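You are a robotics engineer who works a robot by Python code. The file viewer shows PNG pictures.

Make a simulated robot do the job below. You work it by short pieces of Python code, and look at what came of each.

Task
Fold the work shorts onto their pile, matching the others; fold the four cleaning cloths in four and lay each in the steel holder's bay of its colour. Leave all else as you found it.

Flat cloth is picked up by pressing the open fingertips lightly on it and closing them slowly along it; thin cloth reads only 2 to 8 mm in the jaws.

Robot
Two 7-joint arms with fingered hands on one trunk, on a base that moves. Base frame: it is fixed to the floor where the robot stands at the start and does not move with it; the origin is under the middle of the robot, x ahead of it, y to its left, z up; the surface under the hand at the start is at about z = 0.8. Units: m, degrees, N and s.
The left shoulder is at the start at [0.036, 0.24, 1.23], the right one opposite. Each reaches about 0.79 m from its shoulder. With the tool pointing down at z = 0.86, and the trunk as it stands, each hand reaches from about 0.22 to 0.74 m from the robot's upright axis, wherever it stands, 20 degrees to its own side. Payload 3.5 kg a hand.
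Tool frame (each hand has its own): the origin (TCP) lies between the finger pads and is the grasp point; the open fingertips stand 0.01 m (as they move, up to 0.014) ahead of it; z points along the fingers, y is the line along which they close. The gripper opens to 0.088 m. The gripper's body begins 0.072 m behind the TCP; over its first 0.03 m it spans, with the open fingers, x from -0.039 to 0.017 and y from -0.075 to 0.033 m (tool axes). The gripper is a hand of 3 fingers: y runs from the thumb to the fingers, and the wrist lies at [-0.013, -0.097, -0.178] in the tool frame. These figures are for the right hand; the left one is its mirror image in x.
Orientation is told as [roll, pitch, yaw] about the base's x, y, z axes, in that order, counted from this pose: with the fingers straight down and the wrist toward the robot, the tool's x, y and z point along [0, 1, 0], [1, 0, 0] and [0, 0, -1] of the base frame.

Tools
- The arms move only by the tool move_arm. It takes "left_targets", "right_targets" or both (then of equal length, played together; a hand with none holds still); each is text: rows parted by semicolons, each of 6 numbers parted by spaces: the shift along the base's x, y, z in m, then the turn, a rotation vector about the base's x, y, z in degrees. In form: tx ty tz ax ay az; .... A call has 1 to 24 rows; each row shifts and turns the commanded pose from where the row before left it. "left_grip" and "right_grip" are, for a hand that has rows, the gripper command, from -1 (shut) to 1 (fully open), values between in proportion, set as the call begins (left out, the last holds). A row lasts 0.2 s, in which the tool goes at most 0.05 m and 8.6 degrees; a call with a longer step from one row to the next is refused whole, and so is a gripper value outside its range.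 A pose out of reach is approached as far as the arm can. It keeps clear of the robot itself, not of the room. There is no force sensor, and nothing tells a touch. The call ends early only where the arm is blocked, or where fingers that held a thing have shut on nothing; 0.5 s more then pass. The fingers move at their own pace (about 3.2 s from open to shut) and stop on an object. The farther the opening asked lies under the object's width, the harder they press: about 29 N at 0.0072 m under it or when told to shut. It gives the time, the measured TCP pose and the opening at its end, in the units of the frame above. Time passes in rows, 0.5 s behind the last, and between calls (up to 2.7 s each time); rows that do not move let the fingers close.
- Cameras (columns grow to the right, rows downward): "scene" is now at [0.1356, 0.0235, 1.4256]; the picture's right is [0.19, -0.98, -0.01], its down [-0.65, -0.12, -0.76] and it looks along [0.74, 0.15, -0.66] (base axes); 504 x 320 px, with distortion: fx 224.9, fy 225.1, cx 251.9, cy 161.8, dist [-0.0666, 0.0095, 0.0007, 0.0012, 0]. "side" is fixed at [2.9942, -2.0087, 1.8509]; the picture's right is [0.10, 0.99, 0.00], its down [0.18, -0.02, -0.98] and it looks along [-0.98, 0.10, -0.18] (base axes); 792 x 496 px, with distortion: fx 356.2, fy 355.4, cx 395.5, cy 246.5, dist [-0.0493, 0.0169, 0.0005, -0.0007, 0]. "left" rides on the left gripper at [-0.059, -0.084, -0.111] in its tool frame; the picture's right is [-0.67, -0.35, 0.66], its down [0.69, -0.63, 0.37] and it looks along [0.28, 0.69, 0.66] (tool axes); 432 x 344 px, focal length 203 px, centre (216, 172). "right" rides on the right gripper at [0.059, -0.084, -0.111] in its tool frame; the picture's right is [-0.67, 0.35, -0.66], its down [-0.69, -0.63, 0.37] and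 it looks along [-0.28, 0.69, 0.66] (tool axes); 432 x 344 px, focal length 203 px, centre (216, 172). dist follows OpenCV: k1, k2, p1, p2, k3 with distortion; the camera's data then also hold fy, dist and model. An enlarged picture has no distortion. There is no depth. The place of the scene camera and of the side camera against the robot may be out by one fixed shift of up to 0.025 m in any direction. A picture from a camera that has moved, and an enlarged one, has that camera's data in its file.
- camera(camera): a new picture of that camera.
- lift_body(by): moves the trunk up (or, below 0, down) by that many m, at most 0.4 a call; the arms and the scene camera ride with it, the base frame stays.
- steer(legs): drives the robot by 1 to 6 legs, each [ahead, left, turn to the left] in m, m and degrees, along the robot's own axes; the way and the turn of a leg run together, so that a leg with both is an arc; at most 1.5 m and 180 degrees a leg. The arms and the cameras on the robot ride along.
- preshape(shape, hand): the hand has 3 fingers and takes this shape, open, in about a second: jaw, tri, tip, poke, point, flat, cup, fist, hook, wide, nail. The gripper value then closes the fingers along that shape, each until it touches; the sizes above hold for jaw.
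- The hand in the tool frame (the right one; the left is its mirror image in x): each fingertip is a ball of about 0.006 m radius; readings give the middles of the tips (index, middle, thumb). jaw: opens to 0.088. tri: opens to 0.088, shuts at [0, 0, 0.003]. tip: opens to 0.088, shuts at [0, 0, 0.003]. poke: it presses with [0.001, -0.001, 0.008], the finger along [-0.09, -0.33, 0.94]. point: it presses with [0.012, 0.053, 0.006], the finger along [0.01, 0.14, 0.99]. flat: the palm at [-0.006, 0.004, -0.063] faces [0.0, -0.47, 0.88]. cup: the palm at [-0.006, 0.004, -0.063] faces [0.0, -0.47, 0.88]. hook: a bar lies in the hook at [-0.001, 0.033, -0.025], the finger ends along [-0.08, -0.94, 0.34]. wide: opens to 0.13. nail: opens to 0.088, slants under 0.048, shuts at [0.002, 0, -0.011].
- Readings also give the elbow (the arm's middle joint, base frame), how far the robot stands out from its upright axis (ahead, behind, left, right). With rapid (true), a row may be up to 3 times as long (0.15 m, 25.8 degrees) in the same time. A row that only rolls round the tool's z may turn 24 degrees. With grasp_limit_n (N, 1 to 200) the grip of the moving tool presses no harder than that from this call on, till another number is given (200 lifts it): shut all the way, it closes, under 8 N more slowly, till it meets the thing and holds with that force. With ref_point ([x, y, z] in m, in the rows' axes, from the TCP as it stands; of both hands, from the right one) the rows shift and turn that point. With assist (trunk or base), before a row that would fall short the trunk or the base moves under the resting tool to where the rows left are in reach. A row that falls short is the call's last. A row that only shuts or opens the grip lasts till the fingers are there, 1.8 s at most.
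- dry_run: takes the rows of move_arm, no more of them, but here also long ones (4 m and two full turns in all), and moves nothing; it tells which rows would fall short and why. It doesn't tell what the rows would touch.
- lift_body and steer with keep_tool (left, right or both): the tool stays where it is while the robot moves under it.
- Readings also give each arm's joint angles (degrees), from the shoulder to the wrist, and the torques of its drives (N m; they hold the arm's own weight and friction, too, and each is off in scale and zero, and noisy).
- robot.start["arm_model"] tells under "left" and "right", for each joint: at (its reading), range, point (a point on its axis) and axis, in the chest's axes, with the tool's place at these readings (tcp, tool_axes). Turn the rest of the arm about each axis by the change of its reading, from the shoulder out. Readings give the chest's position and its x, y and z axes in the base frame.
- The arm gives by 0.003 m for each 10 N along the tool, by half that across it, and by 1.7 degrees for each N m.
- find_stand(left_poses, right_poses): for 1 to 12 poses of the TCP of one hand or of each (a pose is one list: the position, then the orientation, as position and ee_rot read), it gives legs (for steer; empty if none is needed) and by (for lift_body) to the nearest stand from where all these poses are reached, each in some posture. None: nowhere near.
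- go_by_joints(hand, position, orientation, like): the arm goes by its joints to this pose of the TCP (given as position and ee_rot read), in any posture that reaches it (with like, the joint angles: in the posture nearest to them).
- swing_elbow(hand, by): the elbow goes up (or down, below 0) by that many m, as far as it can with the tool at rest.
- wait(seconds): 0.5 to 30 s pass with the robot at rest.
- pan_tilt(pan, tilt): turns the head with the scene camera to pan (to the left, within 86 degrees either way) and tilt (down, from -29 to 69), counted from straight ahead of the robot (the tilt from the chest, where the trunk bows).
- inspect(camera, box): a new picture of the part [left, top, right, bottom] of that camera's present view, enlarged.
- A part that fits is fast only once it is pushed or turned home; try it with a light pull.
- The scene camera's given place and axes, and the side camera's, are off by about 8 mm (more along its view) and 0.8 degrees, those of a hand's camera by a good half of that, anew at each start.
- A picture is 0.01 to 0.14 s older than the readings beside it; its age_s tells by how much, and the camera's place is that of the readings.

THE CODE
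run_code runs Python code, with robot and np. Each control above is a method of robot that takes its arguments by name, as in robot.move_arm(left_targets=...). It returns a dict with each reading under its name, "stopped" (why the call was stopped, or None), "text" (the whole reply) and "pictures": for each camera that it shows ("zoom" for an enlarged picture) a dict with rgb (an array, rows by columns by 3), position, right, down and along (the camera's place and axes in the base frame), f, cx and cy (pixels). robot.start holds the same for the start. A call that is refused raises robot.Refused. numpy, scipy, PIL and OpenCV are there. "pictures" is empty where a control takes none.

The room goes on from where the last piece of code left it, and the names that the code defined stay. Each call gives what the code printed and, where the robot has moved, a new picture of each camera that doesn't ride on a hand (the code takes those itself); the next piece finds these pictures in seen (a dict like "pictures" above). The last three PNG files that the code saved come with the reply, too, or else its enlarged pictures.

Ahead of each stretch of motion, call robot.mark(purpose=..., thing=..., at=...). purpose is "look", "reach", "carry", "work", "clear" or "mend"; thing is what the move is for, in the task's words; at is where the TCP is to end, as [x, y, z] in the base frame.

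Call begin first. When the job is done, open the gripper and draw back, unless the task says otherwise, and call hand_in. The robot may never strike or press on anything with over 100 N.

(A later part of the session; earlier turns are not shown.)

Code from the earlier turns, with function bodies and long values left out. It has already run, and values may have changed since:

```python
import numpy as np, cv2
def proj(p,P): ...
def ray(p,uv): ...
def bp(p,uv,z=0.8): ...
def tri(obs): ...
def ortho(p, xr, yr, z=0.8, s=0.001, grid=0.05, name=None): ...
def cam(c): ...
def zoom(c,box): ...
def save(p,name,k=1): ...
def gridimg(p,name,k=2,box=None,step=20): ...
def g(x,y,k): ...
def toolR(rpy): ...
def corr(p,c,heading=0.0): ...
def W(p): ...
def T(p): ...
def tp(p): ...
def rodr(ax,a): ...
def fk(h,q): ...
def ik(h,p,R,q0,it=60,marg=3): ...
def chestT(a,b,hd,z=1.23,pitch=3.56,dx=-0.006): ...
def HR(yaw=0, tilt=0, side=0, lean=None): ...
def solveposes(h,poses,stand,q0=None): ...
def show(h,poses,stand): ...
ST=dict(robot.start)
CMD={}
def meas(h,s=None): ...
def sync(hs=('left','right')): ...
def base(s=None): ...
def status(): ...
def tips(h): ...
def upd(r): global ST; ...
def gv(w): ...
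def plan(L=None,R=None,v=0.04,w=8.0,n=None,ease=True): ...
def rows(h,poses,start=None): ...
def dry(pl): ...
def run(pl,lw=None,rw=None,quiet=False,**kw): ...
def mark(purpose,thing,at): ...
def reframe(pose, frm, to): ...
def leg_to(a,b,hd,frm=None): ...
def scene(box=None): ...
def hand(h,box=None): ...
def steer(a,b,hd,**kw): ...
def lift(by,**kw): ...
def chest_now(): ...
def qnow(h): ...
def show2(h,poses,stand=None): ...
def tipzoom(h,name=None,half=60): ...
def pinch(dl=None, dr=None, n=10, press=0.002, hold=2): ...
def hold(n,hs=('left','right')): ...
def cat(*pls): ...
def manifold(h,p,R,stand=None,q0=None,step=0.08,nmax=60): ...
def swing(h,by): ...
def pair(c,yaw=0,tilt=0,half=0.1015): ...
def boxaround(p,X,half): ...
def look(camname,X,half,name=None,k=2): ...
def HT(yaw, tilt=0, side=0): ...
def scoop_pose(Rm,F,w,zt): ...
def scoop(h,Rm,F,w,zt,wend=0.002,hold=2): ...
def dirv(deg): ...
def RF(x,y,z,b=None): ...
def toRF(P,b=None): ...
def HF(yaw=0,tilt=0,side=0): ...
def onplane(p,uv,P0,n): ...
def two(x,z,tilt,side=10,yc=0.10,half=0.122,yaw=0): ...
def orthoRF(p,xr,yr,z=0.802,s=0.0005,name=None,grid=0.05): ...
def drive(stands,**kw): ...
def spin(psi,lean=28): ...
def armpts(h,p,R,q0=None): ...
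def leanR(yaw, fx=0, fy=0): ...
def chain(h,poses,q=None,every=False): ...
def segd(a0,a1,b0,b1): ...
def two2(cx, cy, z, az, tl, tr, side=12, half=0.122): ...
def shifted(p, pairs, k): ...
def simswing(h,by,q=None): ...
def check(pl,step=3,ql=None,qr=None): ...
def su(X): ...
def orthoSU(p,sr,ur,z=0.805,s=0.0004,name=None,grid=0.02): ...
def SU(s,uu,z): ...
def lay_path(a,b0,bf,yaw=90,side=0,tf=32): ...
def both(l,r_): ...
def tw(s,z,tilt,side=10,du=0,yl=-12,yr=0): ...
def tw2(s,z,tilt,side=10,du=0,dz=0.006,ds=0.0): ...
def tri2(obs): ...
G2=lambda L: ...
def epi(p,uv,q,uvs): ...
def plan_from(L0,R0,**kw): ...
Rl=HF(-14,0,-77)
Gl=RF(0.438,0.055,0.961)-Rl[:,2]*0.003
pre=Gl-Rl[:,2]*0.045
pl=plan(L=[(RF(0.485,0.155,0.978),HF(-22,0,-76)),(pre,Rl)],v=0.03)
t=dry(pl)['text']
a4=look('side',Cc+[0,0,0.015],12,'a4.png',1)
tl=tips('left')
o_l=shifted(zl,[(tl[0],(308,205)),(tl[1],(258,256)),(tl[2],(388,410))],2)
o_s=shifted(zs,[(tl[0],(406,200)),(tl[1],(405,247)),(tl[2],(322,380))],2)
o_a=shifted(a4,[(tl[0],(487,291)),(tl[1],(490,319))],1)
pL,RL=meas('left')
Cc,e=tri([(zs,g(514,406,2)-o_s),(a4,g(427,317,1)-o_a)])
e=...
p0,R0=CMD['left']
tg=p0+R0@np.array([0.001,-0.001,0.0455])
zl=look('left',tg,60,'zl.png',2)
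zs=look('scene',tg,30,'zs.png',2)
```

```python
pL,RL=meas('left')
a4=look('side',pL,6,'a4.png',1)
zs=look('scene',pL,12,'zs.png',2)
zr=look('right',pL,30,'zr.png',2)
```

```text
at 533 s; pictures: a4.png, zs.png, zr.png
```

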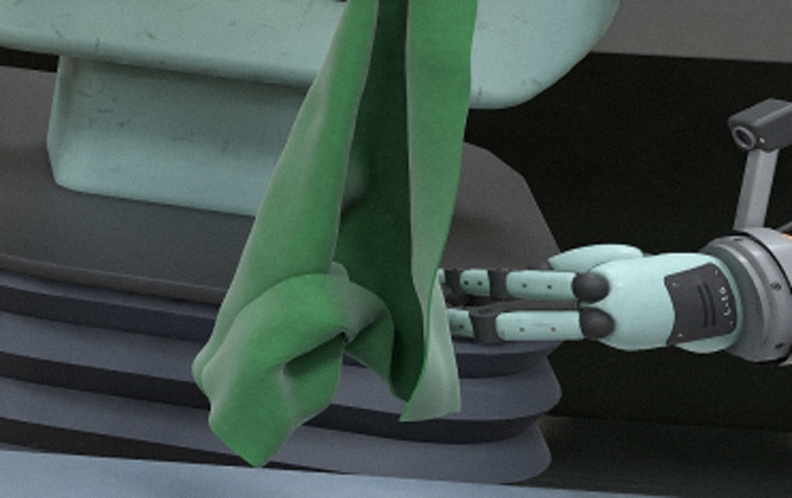

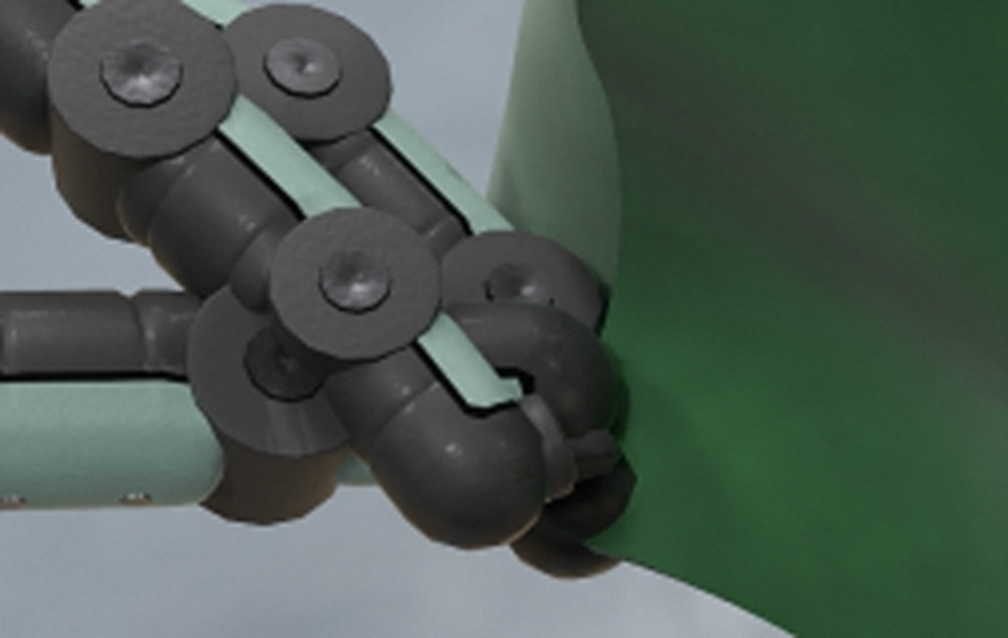

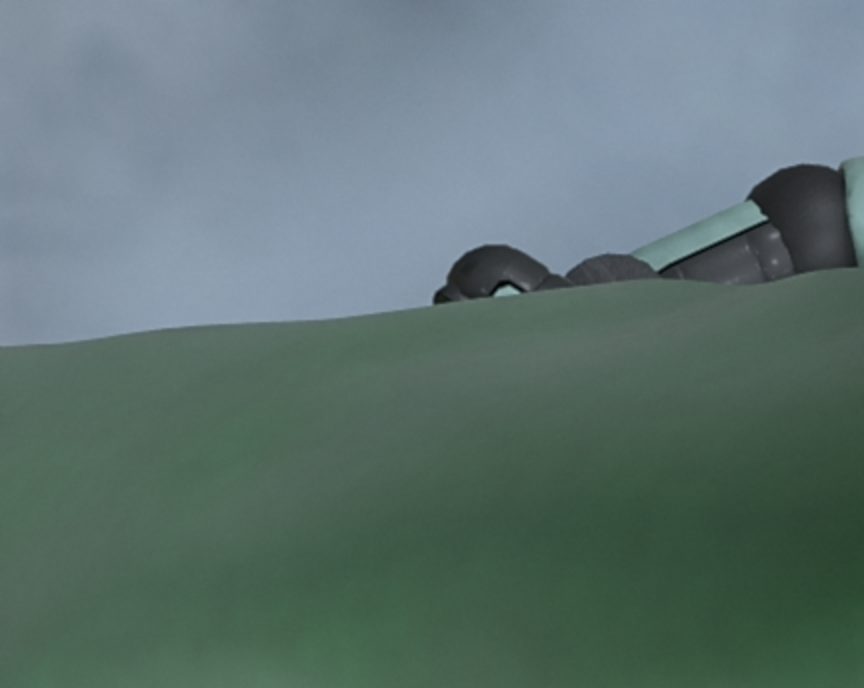

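```python
c,Rc=chest_now()
HALF=0.121
e_=tw(0,1.13,15,14)
Lw=[(RF(0.475,0.125,1.0),HF(-14,3,-60)),(RF(0.52,0.18,1.07),HF(-13,9,-35)),e_[0]]
Rw=[(RF(0.505,0.015,1.175),HF(85,3,0)),(RF(0.535,-0.02,1.16),HF(40,9,7)),e_[1]]
pl=plan(L=Lw,R=Rw,v=0.022,w=6.5); ql,qr=check(pl,3); t=dry(pl)['text']
seq=[tw(0.05,1.09,15,12),tw(0.04,1.052,15,10),tw(-0.015,1.005,12,10),tw(-0.11,0.93,8,10)]
pl2=plan_from(Lw[-1],Rw[-1],L=[x[0] for x in seq],R=[x[1] for x in seq],v=0.025); check(pl2,4,ql,qr)
```

```text
0 d 0.214 arms 0.28 L 0.000 [ 22.  36. -16. 118.  98. -52.  57.] [0.16 0.41 0.9 ] R 0.000 [  99.   22.  -29.   65.  153. -135.   -4.] [ 0.38 -0.22  1.18]
3 d 0.210 arms 0.28 L 0.000 [ 26.  43. -13. 118.  99. -56.  59.] [0.18 0.43 0.93] R 0.000 [  96.   26.  -28.   72.  141. -124.    7.] [ 0.38 -0.24  1.17]
6 d 0.209 arms 0.27 L 0.000 [ 30.  49. -12. 117. 101. -61.  62.] [0.19 0.45 0.96] R 0.000 [  93.   30.  -29.   78.  131. -116.   21.] [ 0.38 -0.27  1.16]
9 d 0.210 arms 0.27 L 0.000 [ 36.  56. -11. 117. 100. -66.  65.] [0.21 0.47 1.  ] R 0.000 [  90.   35.  -29.   87.  119. -108.   35.] [ 0.38 -0.3   1.15]
12 d 0.217 arms 0.27 L 0.000 [ 44.  61. -13. 115. 100. -72.  68.] [0.23 0.48 1.04] R 0.000 [  87.   40.  -31.   95.  108. -102.   53.] [ 0.37 -0.32  1.14]
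15 d 0.225 arms 0.28 L 0.000 [ 53.  65. -16. 115.  97. -79.  70.] [0.25 0.48 1.07] R 0.000 [  86.   43.  -34.  103.   96. -101.   74.] [ 0.36 -0.34  1.14]
18 d 0.236 arms 0.28 L 0.000 [ 61.  66. -20. 115.  92. -86.  73.] [0.26 0.47 1.1 ] R 0.000 [  86.   45.  -40.  109.   86. -106.  100.] [ 0.36 -0.35  1.14]
20 d 0.242 arms 0.28 L 0.000 [ 65.  66. -22. 115.  90. -89.  73.] [0.27 0.47 1.12] R 0.000 [  87.   45.  -44.  112.   84. -112.  114.] [ 0.36 -0.35  1.15]
21 rows; dry: every row is in reach
left fingertips at the last pose, as now bent (base frame): [[0.817, 0.371, 1.13], [0.835, 0.37, 1.125], [0.83, 0.366, 1.131]]
right fingertips at the last pose, as now bent (base frame): [[0.679, 0.18, 1.129], [0.673, 0.166, 1.124], [0.673, 0.174, 1.127]]
0 d 0.242 arms 0.27 L 0.000 [ 66.  64. -23. 112.  88. -89.  71.] [0.28 0.46 1.11] R 0.000 [  86.   44.  -44.  108.   81. -109.  110.] [ 0.36 -0.34  1.14]
4 d 0.242 arms 0.27 L 0.000 [ 58.  59. -27. 111.  76. -83.  66.] [0.28 0.45 1.07] R 0.000 [  79.   41.  -48.  106.   69. -103.  106.] [ 0.36 -0.34  1.1 ]
8 d 0.242 arms 0.27 L 0.000 [ 44.  64. -26. 127.  72. -83.  75.] [0.23 0.49 1.05] R 0.000 [  71.   43.  -53.  122.   69. -112.  121.] [ 0.34 -0.36  1.06]
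12 d 0.242 arms 0.27 L 0.000 [ 31.  67. -25. 138.  64. -81.  81.] [0.18 0.5  1.03] R 0.000 [  65.   42.  -59.  133.   67. -120.  133.] [ 0.33 -0.36  1.03]
at 533 s; pictures: scene, side
```

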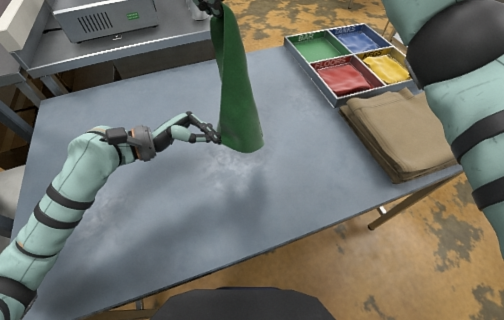

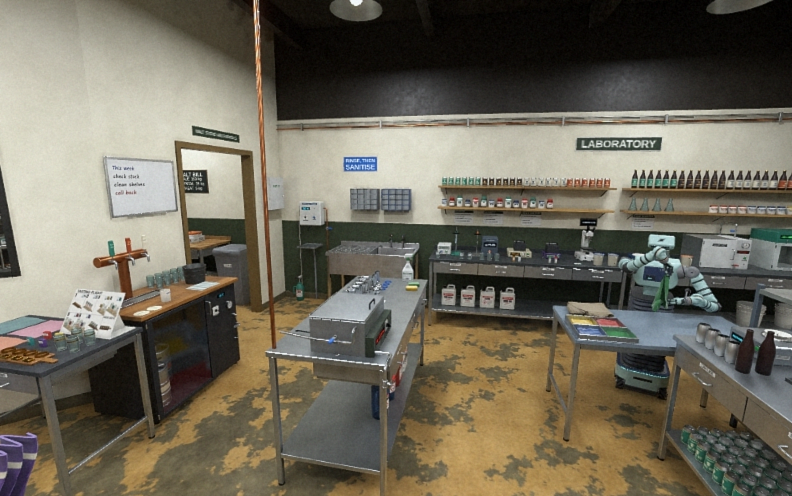

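```python
mark('work','green cleaning cloth (spread by two corners)',e_[0][0])
run(pl)
a4=look('side',RF(0.55,0.08,1.0),28,'a4.png',2)
zs=look('scene',RF(0.55,0.08,1.0),90,'zs.png',2)
r_=hand('right'); l=hand('left'); both(l,r_)
print(ST['left_fingertips'],ST['right_fingertips'])
```

```text
t 537.4 base [  0.091   0.602 -20.4  ] chest z 1.138 stopped None
  left [0.6762 0.5974 1.1308] off [-0.3 -1.7  0.8] 0.1deg w 0.0 elbow [0.507 0.95  1.122] q [66.0, 67.1, -23.4, 115.5, 90.3, -88.9, 74.0]
  right [0.5911 0.3716 1.1303] off [-0.9 -0.7  0.3] 0.4deg w 0.0 elbow [0.304 0.149 1.148] q [86.7, 45.8, -43.6, 112.5, 83.7, -112.2, 114.7]
[[-0.0034, -0.0082, -0.0009], [0.0098, 0.0018, 0.0061], [0.0016, 0.0042, -0.0008]] [[0.0052, -0.0023, 0.0021], [-0.01, 0.0064, 0.0064], [-0.0063, 0.0013, 0.0014]]
at 540 s; pictures: scene, side, a4.png, zs.png, m.png
```

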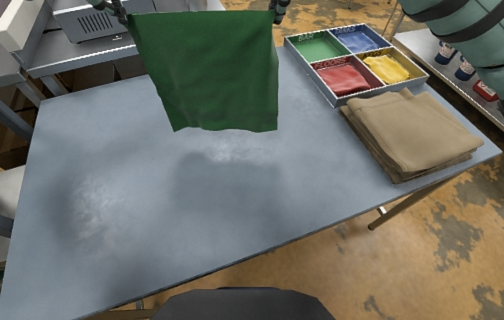

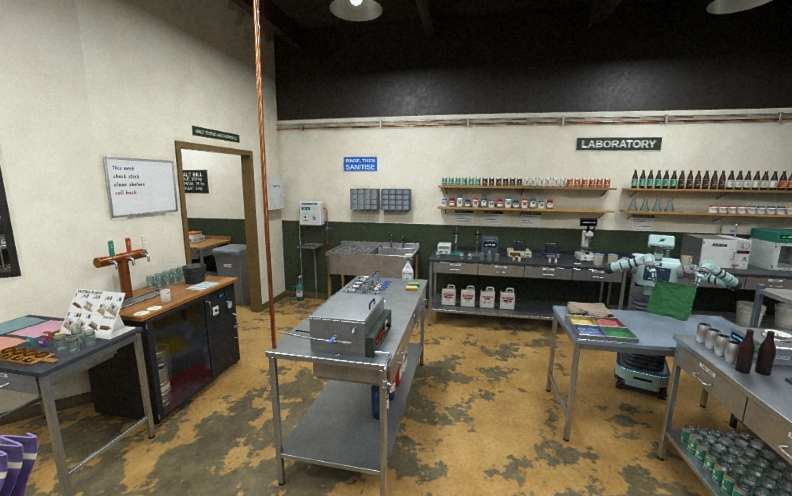

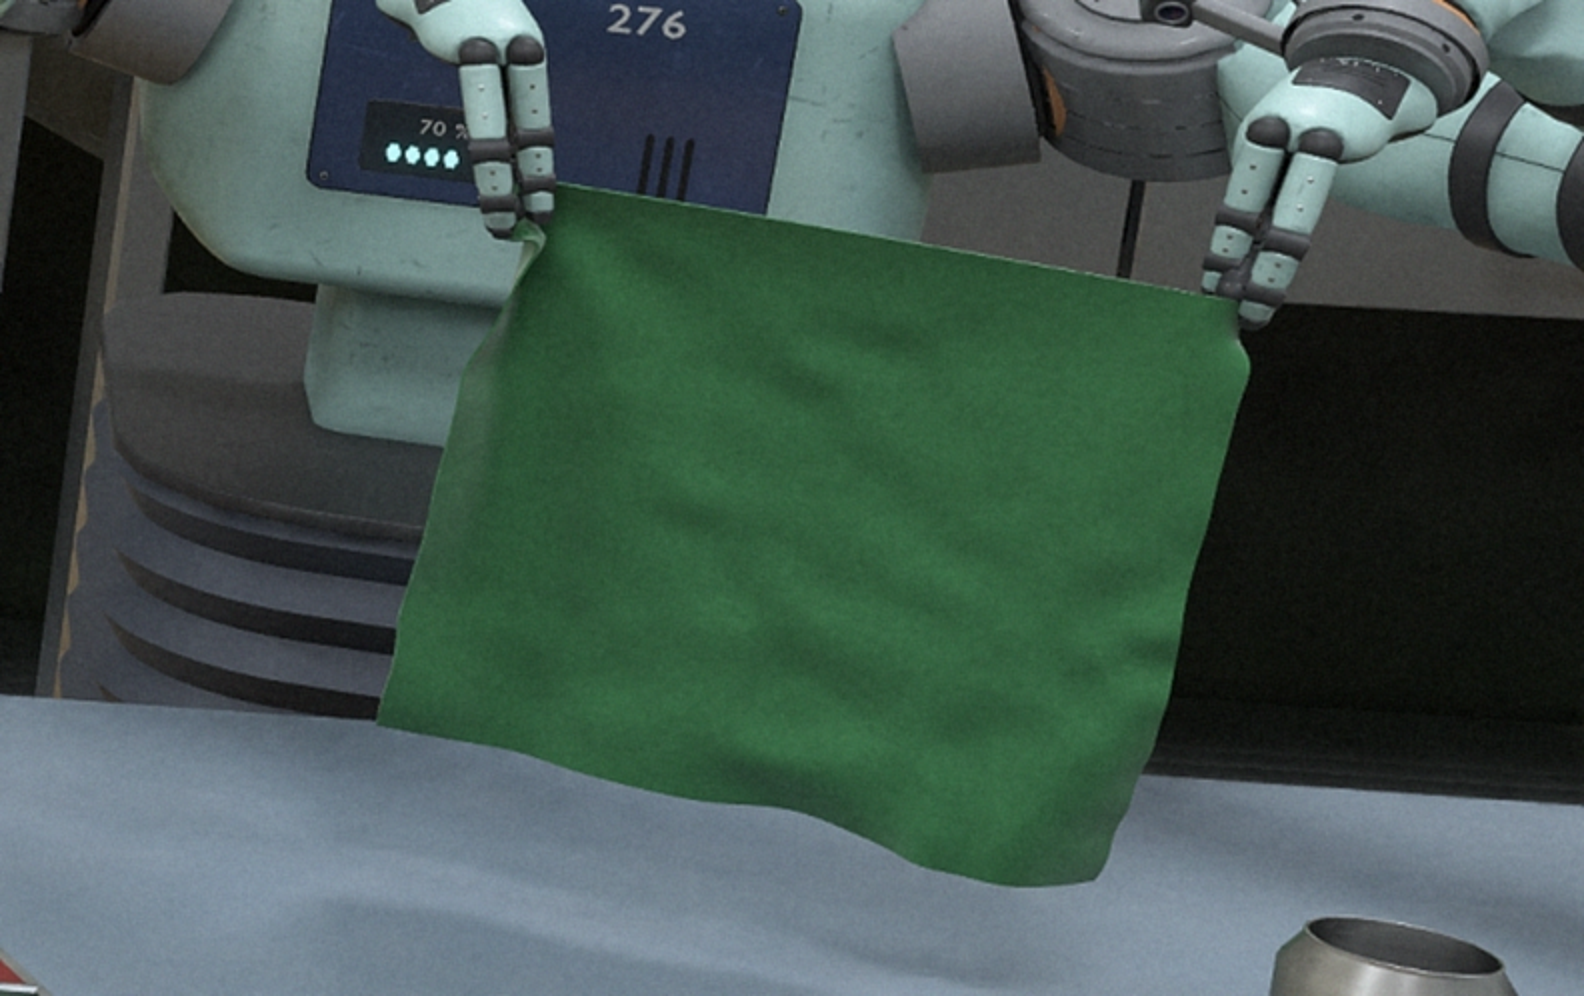

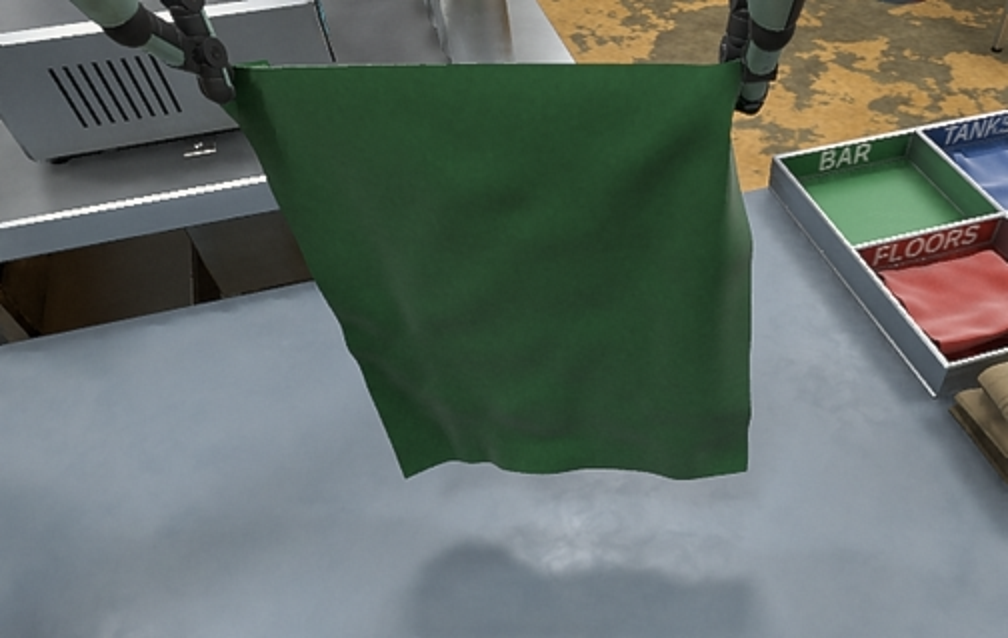

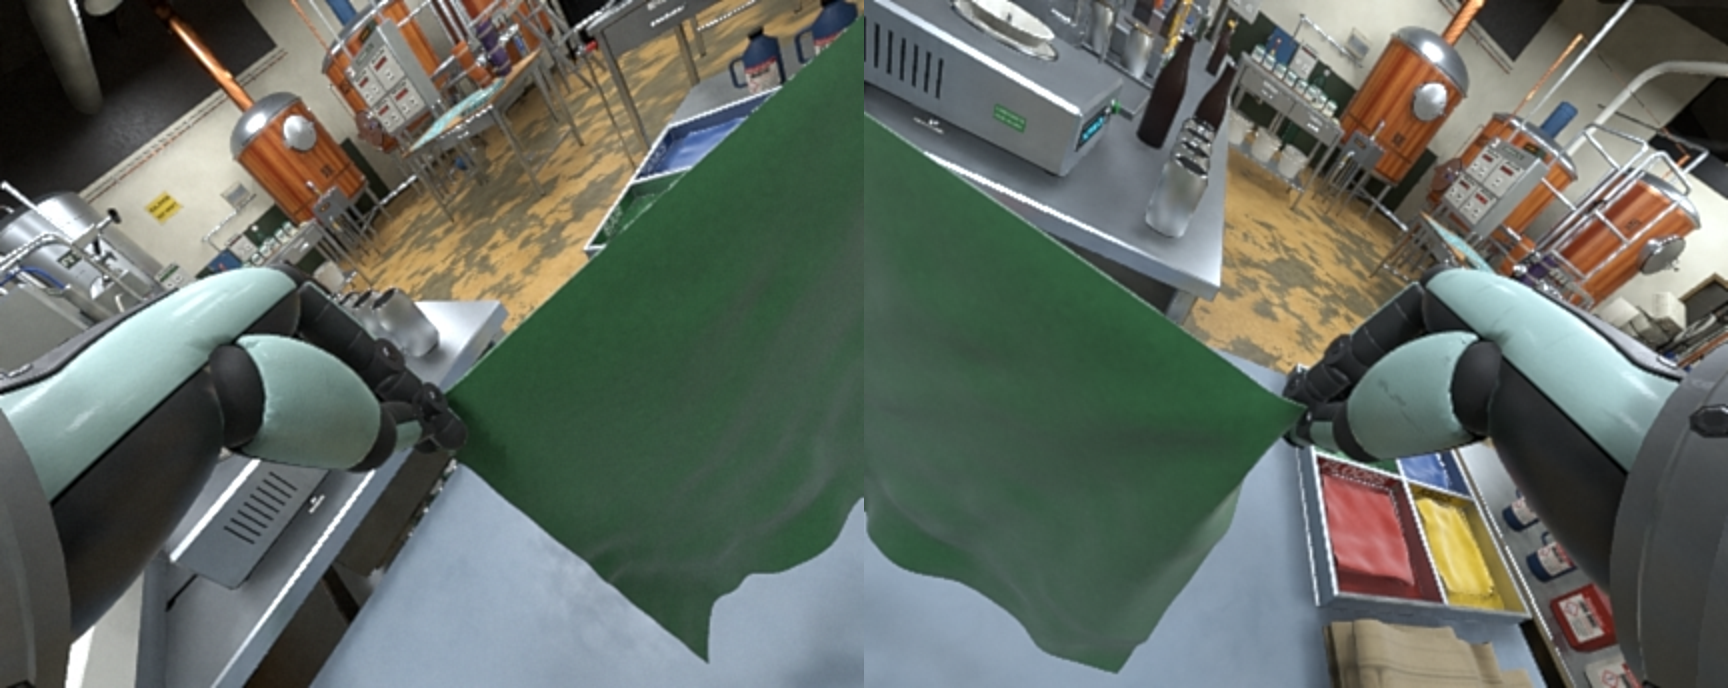

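```python
tl=tips('left'); tr=tips('right')
oa=shifted(a4,[(tl[1],(1257,312)),(tr[1],(500,222))],2); print(oa)
BL,e=tri([(l,g(708,662,2)),(a4,g(1095,880,2)-oa)]); print('BL l+side',su(BL),e)
BL,e=tri([(l,g(708,662,2)),(zs,g(405,477,2)-np.array([-0.9,4.4]))]); print('BL l+scene',su(BL),e,'in side',((proj(a4,BL)+oa+0.5)*2).round())
BR,e=tri([(r_,g(1118-864,672,2)),(a4,g(377,723,2)-oa)]); print('BR',su(BR),e)
for px in [(712,605),(750,575),(800,565),(835,540)]:
    X,e=epi(l,g(*px,2),a4,[x-oa for x in G2([(1095,880),(1020,886),(920,865),(800,812),(700,800),(520,752),(377,723)])]); print('edge',su(X),round(e,1))
for px in [(1040,643),(1010,612),(960,580),(900,568),(870,535)]:
    X,e=epi(r_,g(px[0]-864,px[1],2),a4,[x-oa for x in G2([(1095,880),(1020,886),(920,865),(800,812),(700,800),(520,752),(377,723)])]); print('edge r',su(X),round(e,1))
for px in [(660,625),(610,580),(540,525)]:
    X,e=epi(l,g(*px,2),a4,[x-oa for x in G2([(1095,880),(1130,795),(1165,710),(1190,590),(1248,370)])]); print('left side',su(X),round(e,1))
```

```text
[16.4205 16.4722]
BL l+side [-0.015  0.109  0.858] [array([-0.1,  0.1]), array([-0.2, -0.1])]
BL l+scene [-0.016  0.108  0.866] [array([-0. , -1.3]), array([-0.8,  0.5])] in side [1093.  860.]
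BR [-0.011 -0.15   0.879] [array([-0.5, -0.3]), array([-0.9, -0.4])]
edge [0.005 0.081 0.856] 0.4
edge [0.003 0.048 0.858] 0.4
edge [-0.012  0.022  0.862] 0.3
edge [-0.016 -0.003  0.866] 0.2
edge r [-0.015 -0.097  0.875] 0.3
edge r [-0.007 -0.07   0.873] 0.5
edge r [-0.003 -0.032  0.87 ] 0.4
edge r [-0.011  0.001  0.868] 0.4
edge r [-0.001  0.031  0.862] 0.4
left side [-0.003  0.115  0.908] 0.1
left side [0.013 0.119 0.952] 0.1
left side [0.01  0.124 1.037] 0.1
at 540 s; pictures: none, as the robot has not moved
```

```python
HALF=0.120
c,Rc=chest_now()
seq=[tw2(0.075,1.09,15,12,0,0.010),tw2(0.05,1.056,15,10,0,0.010),tw2(-0.012,1.005,12,10,0,0.010),tw2(-0.11,0.93,8,10,0,0.009)]
pl=plan(L=[x[0] for x in seq],R=[x[1] for x in seq],v=[0.022,0.014,0.018,0.022]); check(pl,5); t=dry(pl)['text']
mark('work','green cleaning cloth (lay its far half flat)',seq[-1][0][0])
if t.startswith('every'): run(pl)
zs=look('scene',SU(0.0,0,0.81),70,'zs.png',2)
l=hand('left'); r_=hand('right'); both(l,r_)
a4=look('side',SU(0.0,0.0,0.85),22,'a4.png',2)
```

```text
0 d 0.242 arms 0.27 L 0.000 [ 66.  65. -24. 112.  89. -88.  71.] [0.28 0.46 1.12] R 0.000 [  86.   44.  -44.  108.   81. -110.  111.] [ 0.36 -0.34  1.14]
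5 d 0.241 arms 0.27 L 0.000 [ 66.  57. -28. 101.  80. -84.  62.] [0.3  0.44 1.09] R 0.000 [ 81.  39. -46.  97.  68. -99.  99.] [ 0.37 -0.33  1.1 ]
10 d 0.241 arms 0.26 L 0.000 [ 56.  62. -27. 116.  76. -84.  70.] [0.26 0.47 1.07] R 0.000 [  74.   41.  -50.  111.   67. -106.  110.] [ 0.35 -0.35  1.07]
15 d 0.241 arms 0.26 L 0.000 [ 42.  67. -26. 131.  71. -83.  79.] [0.21 0.49 1.05] R 0.000 [  67.   42.  -55.  125.   67. -114.  124.] [ 0.33 -0.36  1.04]
18 d 0.241 arms 0.26 L 0.000 [ 33.  69. -26. 139.  66. -82.  82.] [0.18 0.51 1.04] R 0.000 [  62.   41.  -59.  132.   65. -120.  131.] [ 0.32 -0.36  1.02]
19 rows; dry: every row is in reach
left fingertips at the last pose, as now bent (base frame): [[0.73, 0.438, 0.94], [0.747, 0.438, 0.934], [0.742, 0.433, 0.941]]
right fingertips at the last pose, as now bent (base frame): [[0.59, 0.249, 0.92], [0.589, 0.233, 0.914], [0.585, 0.24, 0.919]]
t 544.0 base [  0.091   0.602 -20.4  ] chest z 1.1375 stopped None
  left [0.5724 0.6352 0.9405] off [-0.6 -1.3  1.5] 0.5deg w 0.0 elbow [0.437 1.011 1.036] q [33.0, 68.1, -25.2, 139.6, 65.6, -82.9, 82.8]
  right [0.4873 0.41   0.922 ] off [-2.1 -1.5  1. ] 0.4deg w 0.0 elbow [0.263 0.15  1.016] q [61.8, 41.2, -58.2, 133.0, 65.2, -120.8, 131.7]
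at 544 s; pictures: scene, side, zs.png, m.png, a4.png
```

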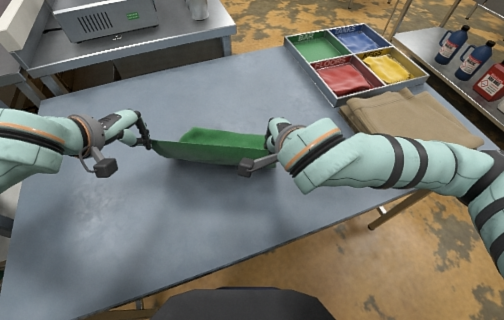

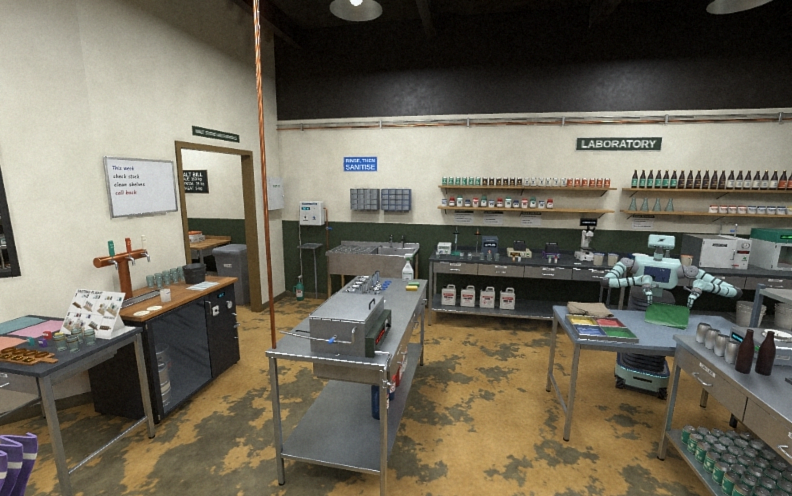

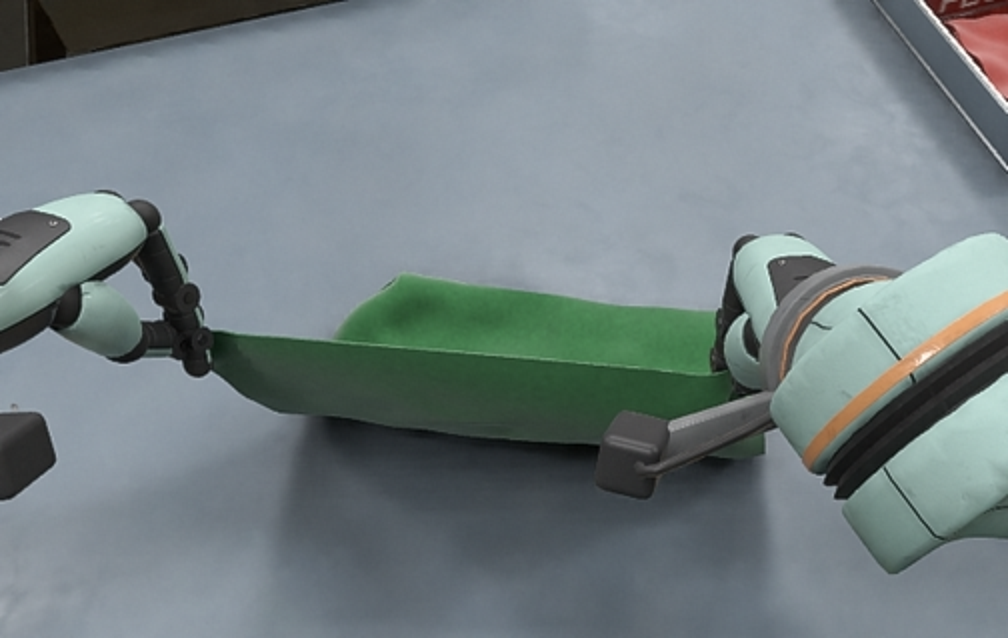

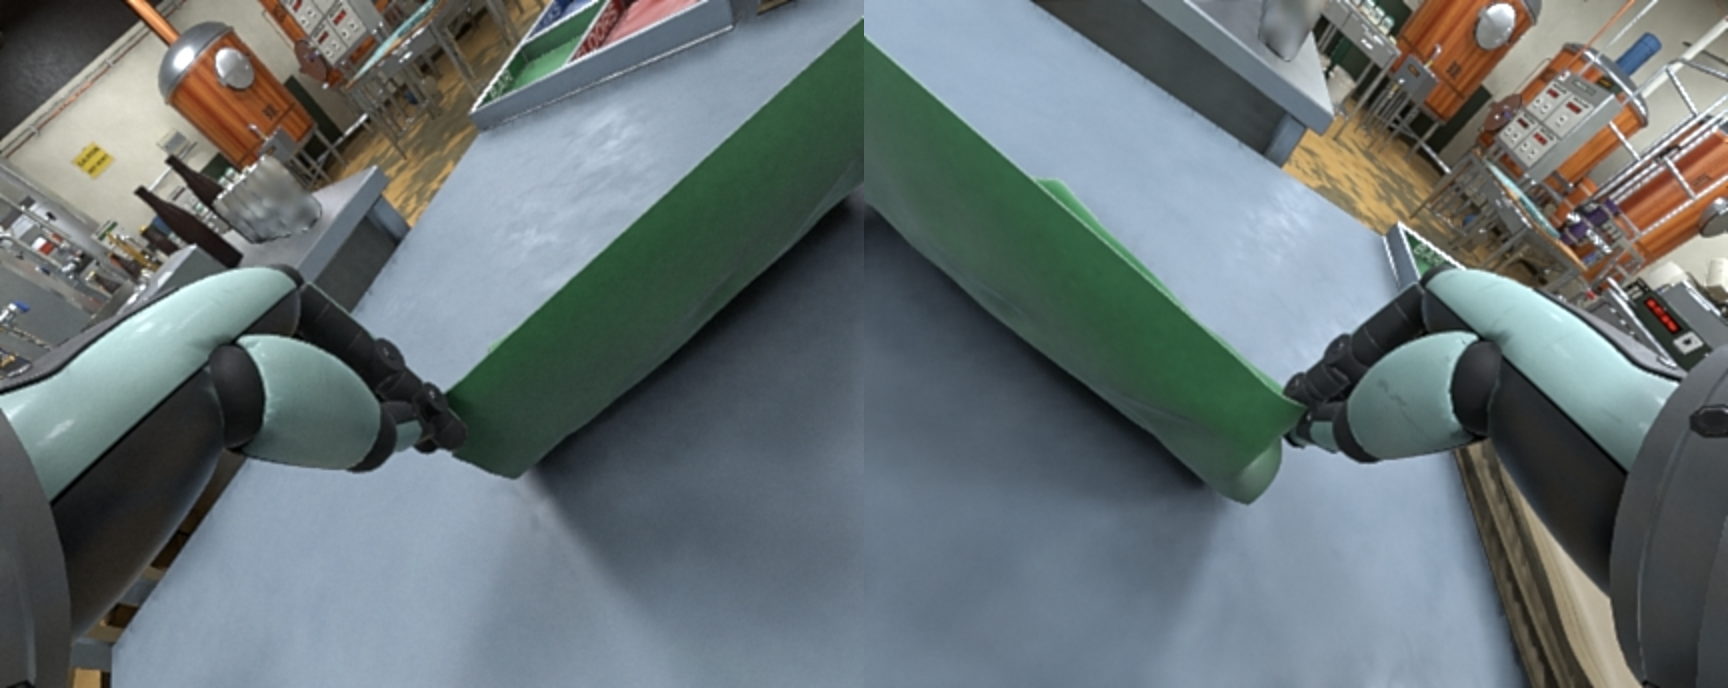

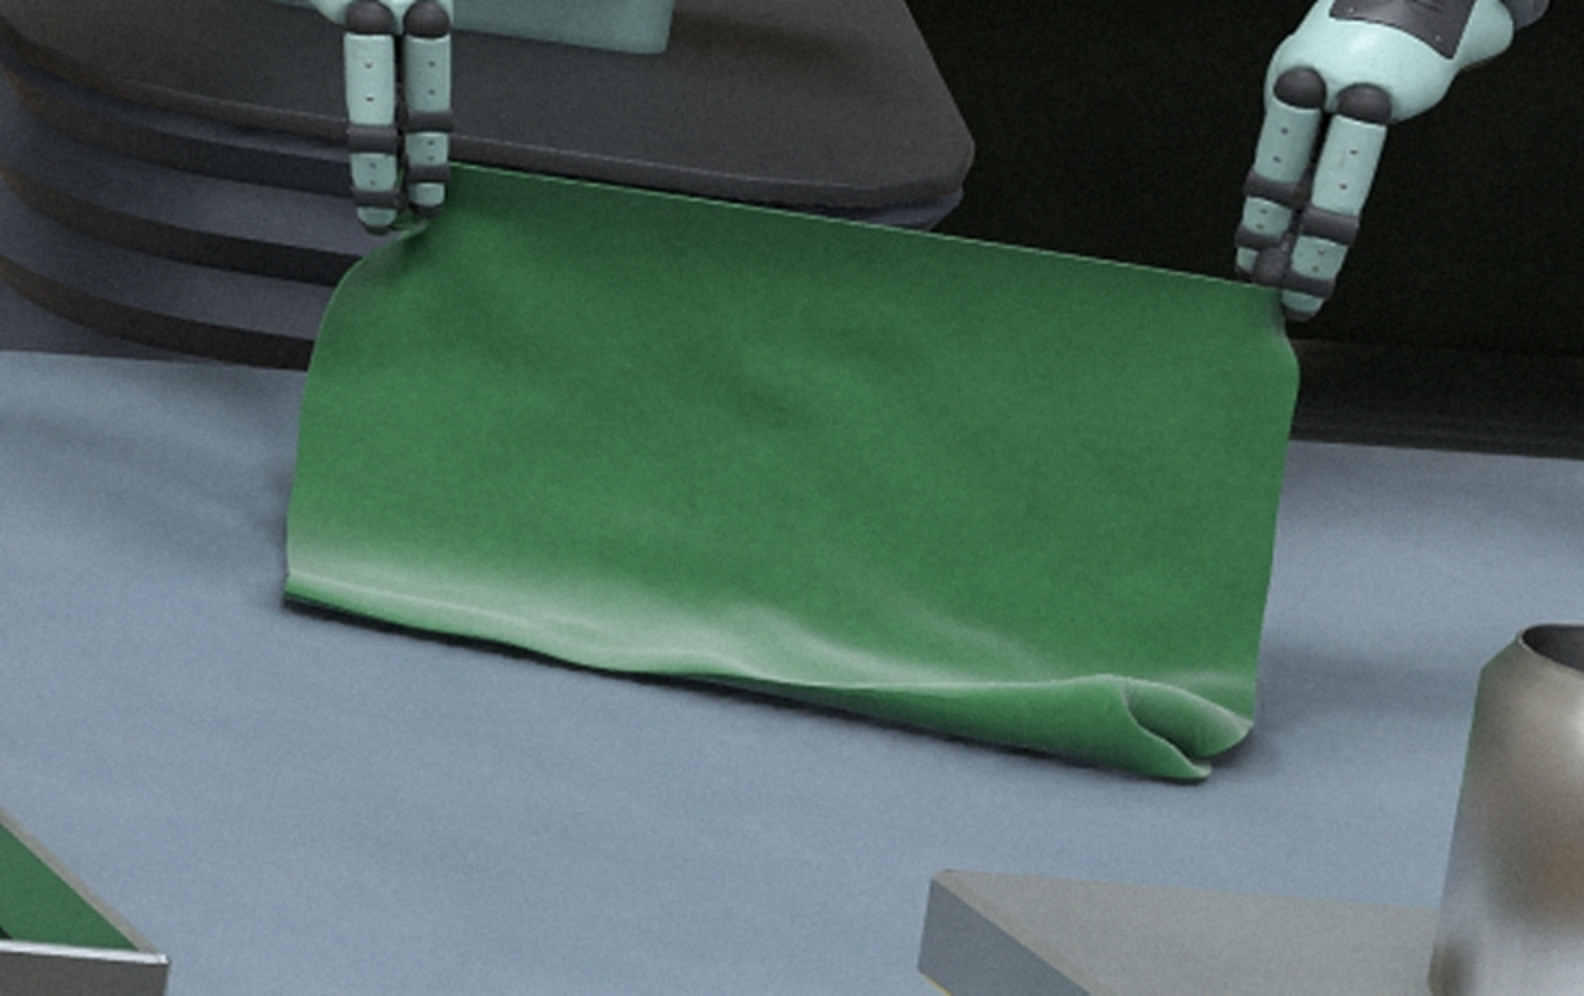

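```python
b1=look('side',SU(0.03,0.08,0.805),8,'b1.png',2)
b2=look('side',SU(0.03,-0.12,0.805),8,'b2.png',2)
orthoSU(zs,(-0.12,0.12),(-0.22,0.22),z=0.806,s=0.0005,name='o.png')
```

```text
at 544 s; pictures: b1.png, b2.png, o.png
```

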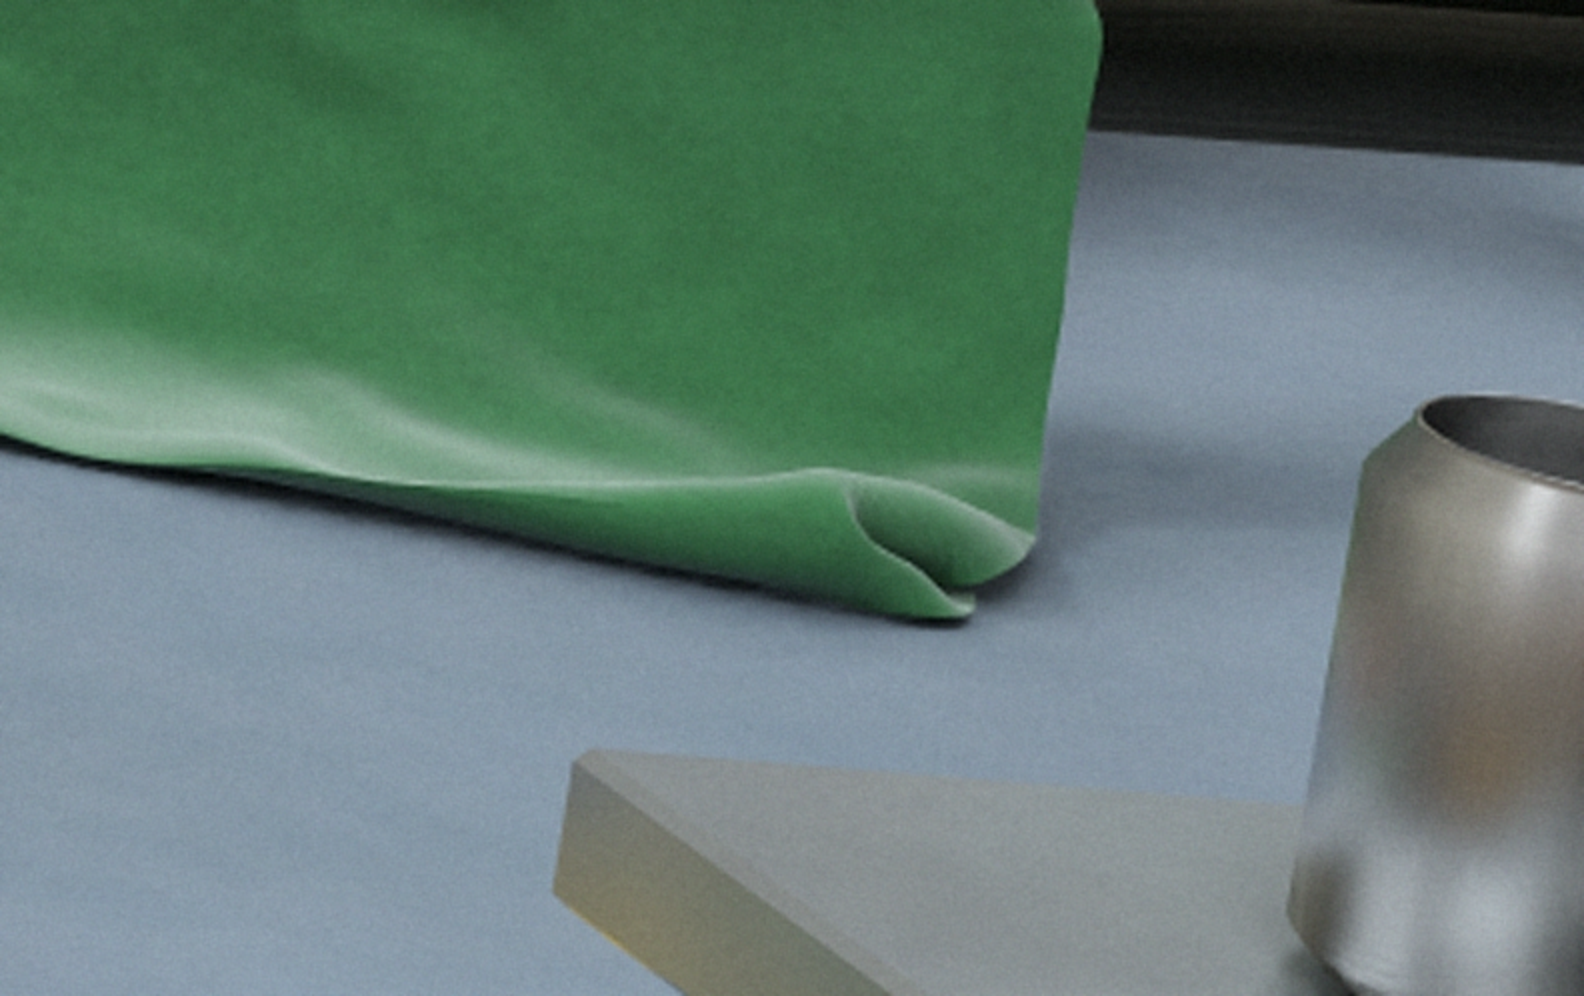

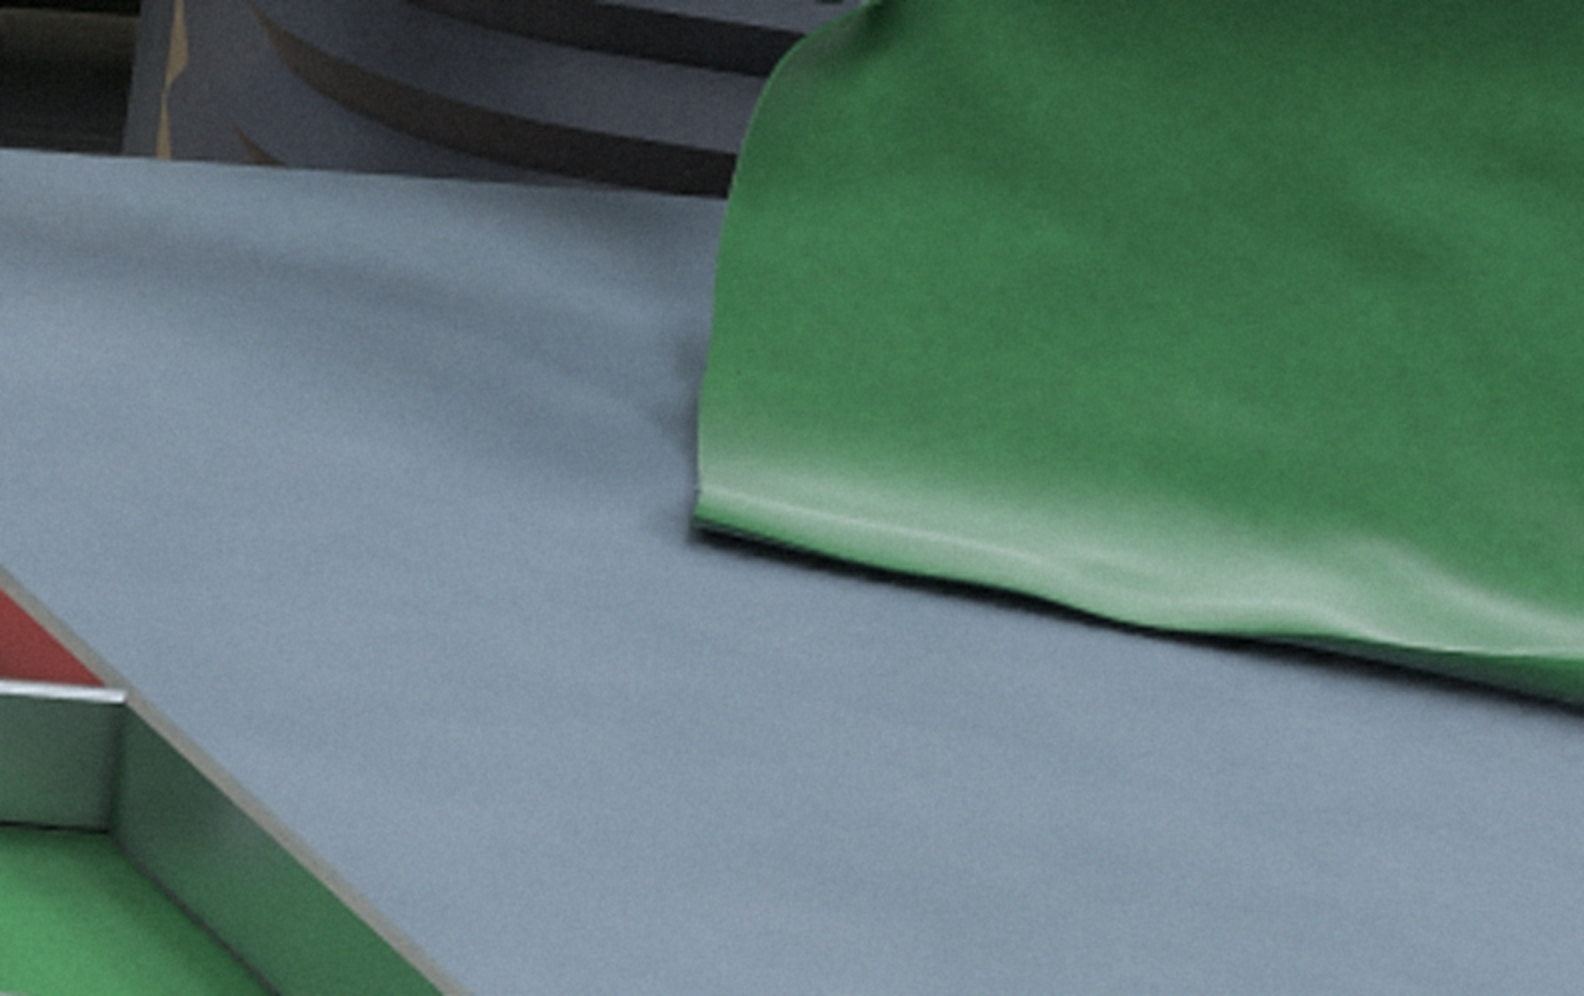

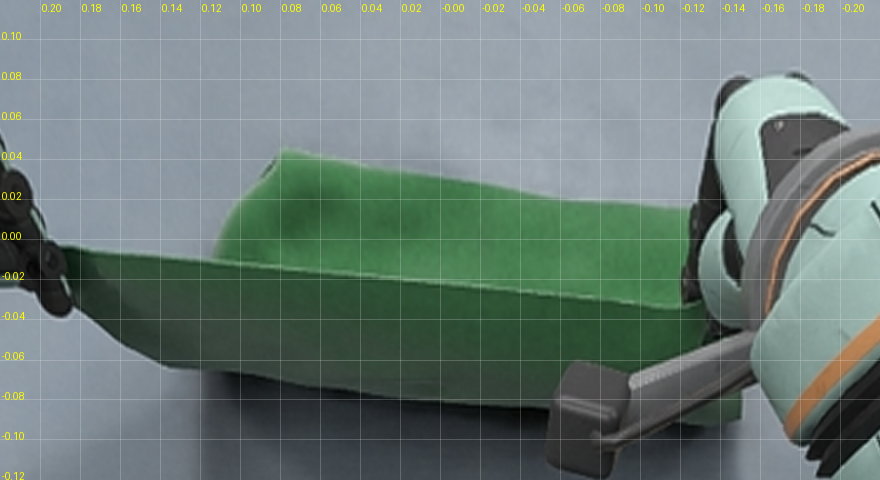

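```python
c,Rc=chest_now()
seq=[tw2(-0.085,1.02,8,10,0,0.010),tw2(-0.065,1.095,6,11,0,0.010)]
pl=plan(L=[x[0] for x in seq],R=[x[1] for x in seq],v=0.024); ql,qr=check(pl,4); t=dry(pl)['text']
seq2=[tw2(-0.055,1.058,2,10,0,0.010),tw2(0.0,1.005,-3,10,0,0.010),tw2(0.095,0.93,-4,10,0,0.009),tw2(0.035,0.897,8,10,0,0.006),tw2(-0.012,0.852,16,10,0,0.003),tw2(-0.06,0.824,22,10,0,0.0)]
pl2=plan_from(*seq[-1],L=[x[0] for x in seq2],R=[x[1] for x in seq2],v=0.022); check(pl2,3,ql,qr)
mark('mend','green cleaning cloth (edge tucked under)',seq[-1][0][0])
if t.startswith('every'): run(pl)
a4=look('side',SU(-0.065,0,0.96),28,'a4.png',2)
zs=look('scene',SU(-0.065,0,0.95),90,'zs.png',2)
r_=hand('right'); l=hand('left'); both(l,r_)
```

```text
0 d 0.241 arms 0.26 L 0.000 [ 35.  69. -25. 138.  68. -83.  82.] [0.19 0.5  1.04] R 0.000 [  63.   41.  -57.  132.   67. -121.  131.] [ 0.32 -0.36  1.02]
4 d 0.241 arms 0.27 L 0.000 [ 50.  73. -23. 134.  87. -89.  84.] [0.22 0.5  1.09] R 0.000 [  74.   43.  -50.  128.   84. -125.  132.] [ 0.35 -0.35  1.08]
8 d 0.241 arms 0.27 L 0.000 [ 65.  74. -24. 125. 102. -96.  82.] [0.25 0.49 1.14] R 0.000 [  84.   44.  -44.  121.   98. -126.  128.] [ 0.36 -0.35  1.13]
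9 rows; dry: every row is in reach
left fingertips at the last pose, as now bent (base frame): [[0.765, 0.41, 1.106], [0.782, 0.41, 1.099], [0.778, 0.405, 1.107]]
right fingertips at the last pose, as now bent (base frame): [[0.625, 0.222, 1.084], [0.624, 0.205, 1.078], [0.621, 0.212, 1.083]]
0 d 0.241 arms 0.27 L 0.000 [ 64.  73. -25. 124. 101. -96.  82.] [0.25 0.49 1.13] R 0.000 [  82.   44.  -44.  120.   97. -126.  127.] [ 0.36 -0.35  1.12]
3 d 0.241 arms 0.27 L 0.000 [ 61.  66. -29. 116.  97. -95.  76.] [0.26 0.47 1.1 ] R 0.000 [  75.   39.  -44.  112.   89. -120.  116.] [ 0.36 -0.34  1.08]
6 d 0.241 arms 0.27 L 0.000 [ 62.  57. -32. 101.  92. -92.  65.] [0.29 0.44 1.07] R 0.000 [  72.   34.  -42.   97.   80. -110.  100.] [ 0.35 -0.32  1.05]
9 d 0.241 arms 0.27 L 0.000 [ 64.  48. -33.  83.  86. -86.  52.] [0.31 0.4  1.05] R 0.000 [ 72.  28. -42.  78.  70. -96.  83.] [ 0.36 -0.29  1.04]
12 d 0.240 arms 0.26 L 0.000 [ 56.  48. -33.  90.  76. -77.  52.] [0.29 0.42 1.02] R 0.000 [ 67.  29. -44.  84.  60. -90.  86.] [ 0.34 -0.3   1.02]
15 d 0.240 arms 0.26 L 0.000 [ 40.  52. -31. 109.  55. -68.  60.] [0.23 0.45 0.98] R 0.000 [ 55.  32. -49. 104.  43. -92.  98.] [ 0.31 -0.33  0.97]
18 d 0.240 arms 0.26 L 0.000 [ 24.  50. -29. 118.  34. -60.  63.] [0.17 0.45 0.94] R 0.000 [ 46.  32. -55. 112.  25. -91. 105.] [ 0.27 -0.35  0.93]
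20 d 0.240 arms 0.26 L 0.000 [ 16.  48. -28. 122.  23. -56.  64.] [0.13 0.45 0.93] R 0.000 [ 41.  32. -58. 116.  16. -92. 109.] [ 0.25 -0.35  0.92]
t 546.5 base [  0.091   0.602 -20.4  ] chest z 1.1376 stopped None
  left [0.6155 0.62   1.1062] off [ 0.3 -0.8  1.2] 0.5deg w 0.0 elbow [0.493 0.975 1.14 ] q [65.3, 73.7, -24.3, 125.2, 102.0, -96.0, 83.2]
  right [0.5297 0.395  1.0848] off [-1.8 -0.9 -0.2] 0.3deg w 0.0 elbow [0.303 0.148 1.138] q [84.9, 45.7, -45.0, 122.0, 98.3, -125.2, 129.1]
at 549 s; pictures: scene, side, a4.png, zs.png, m.png
```

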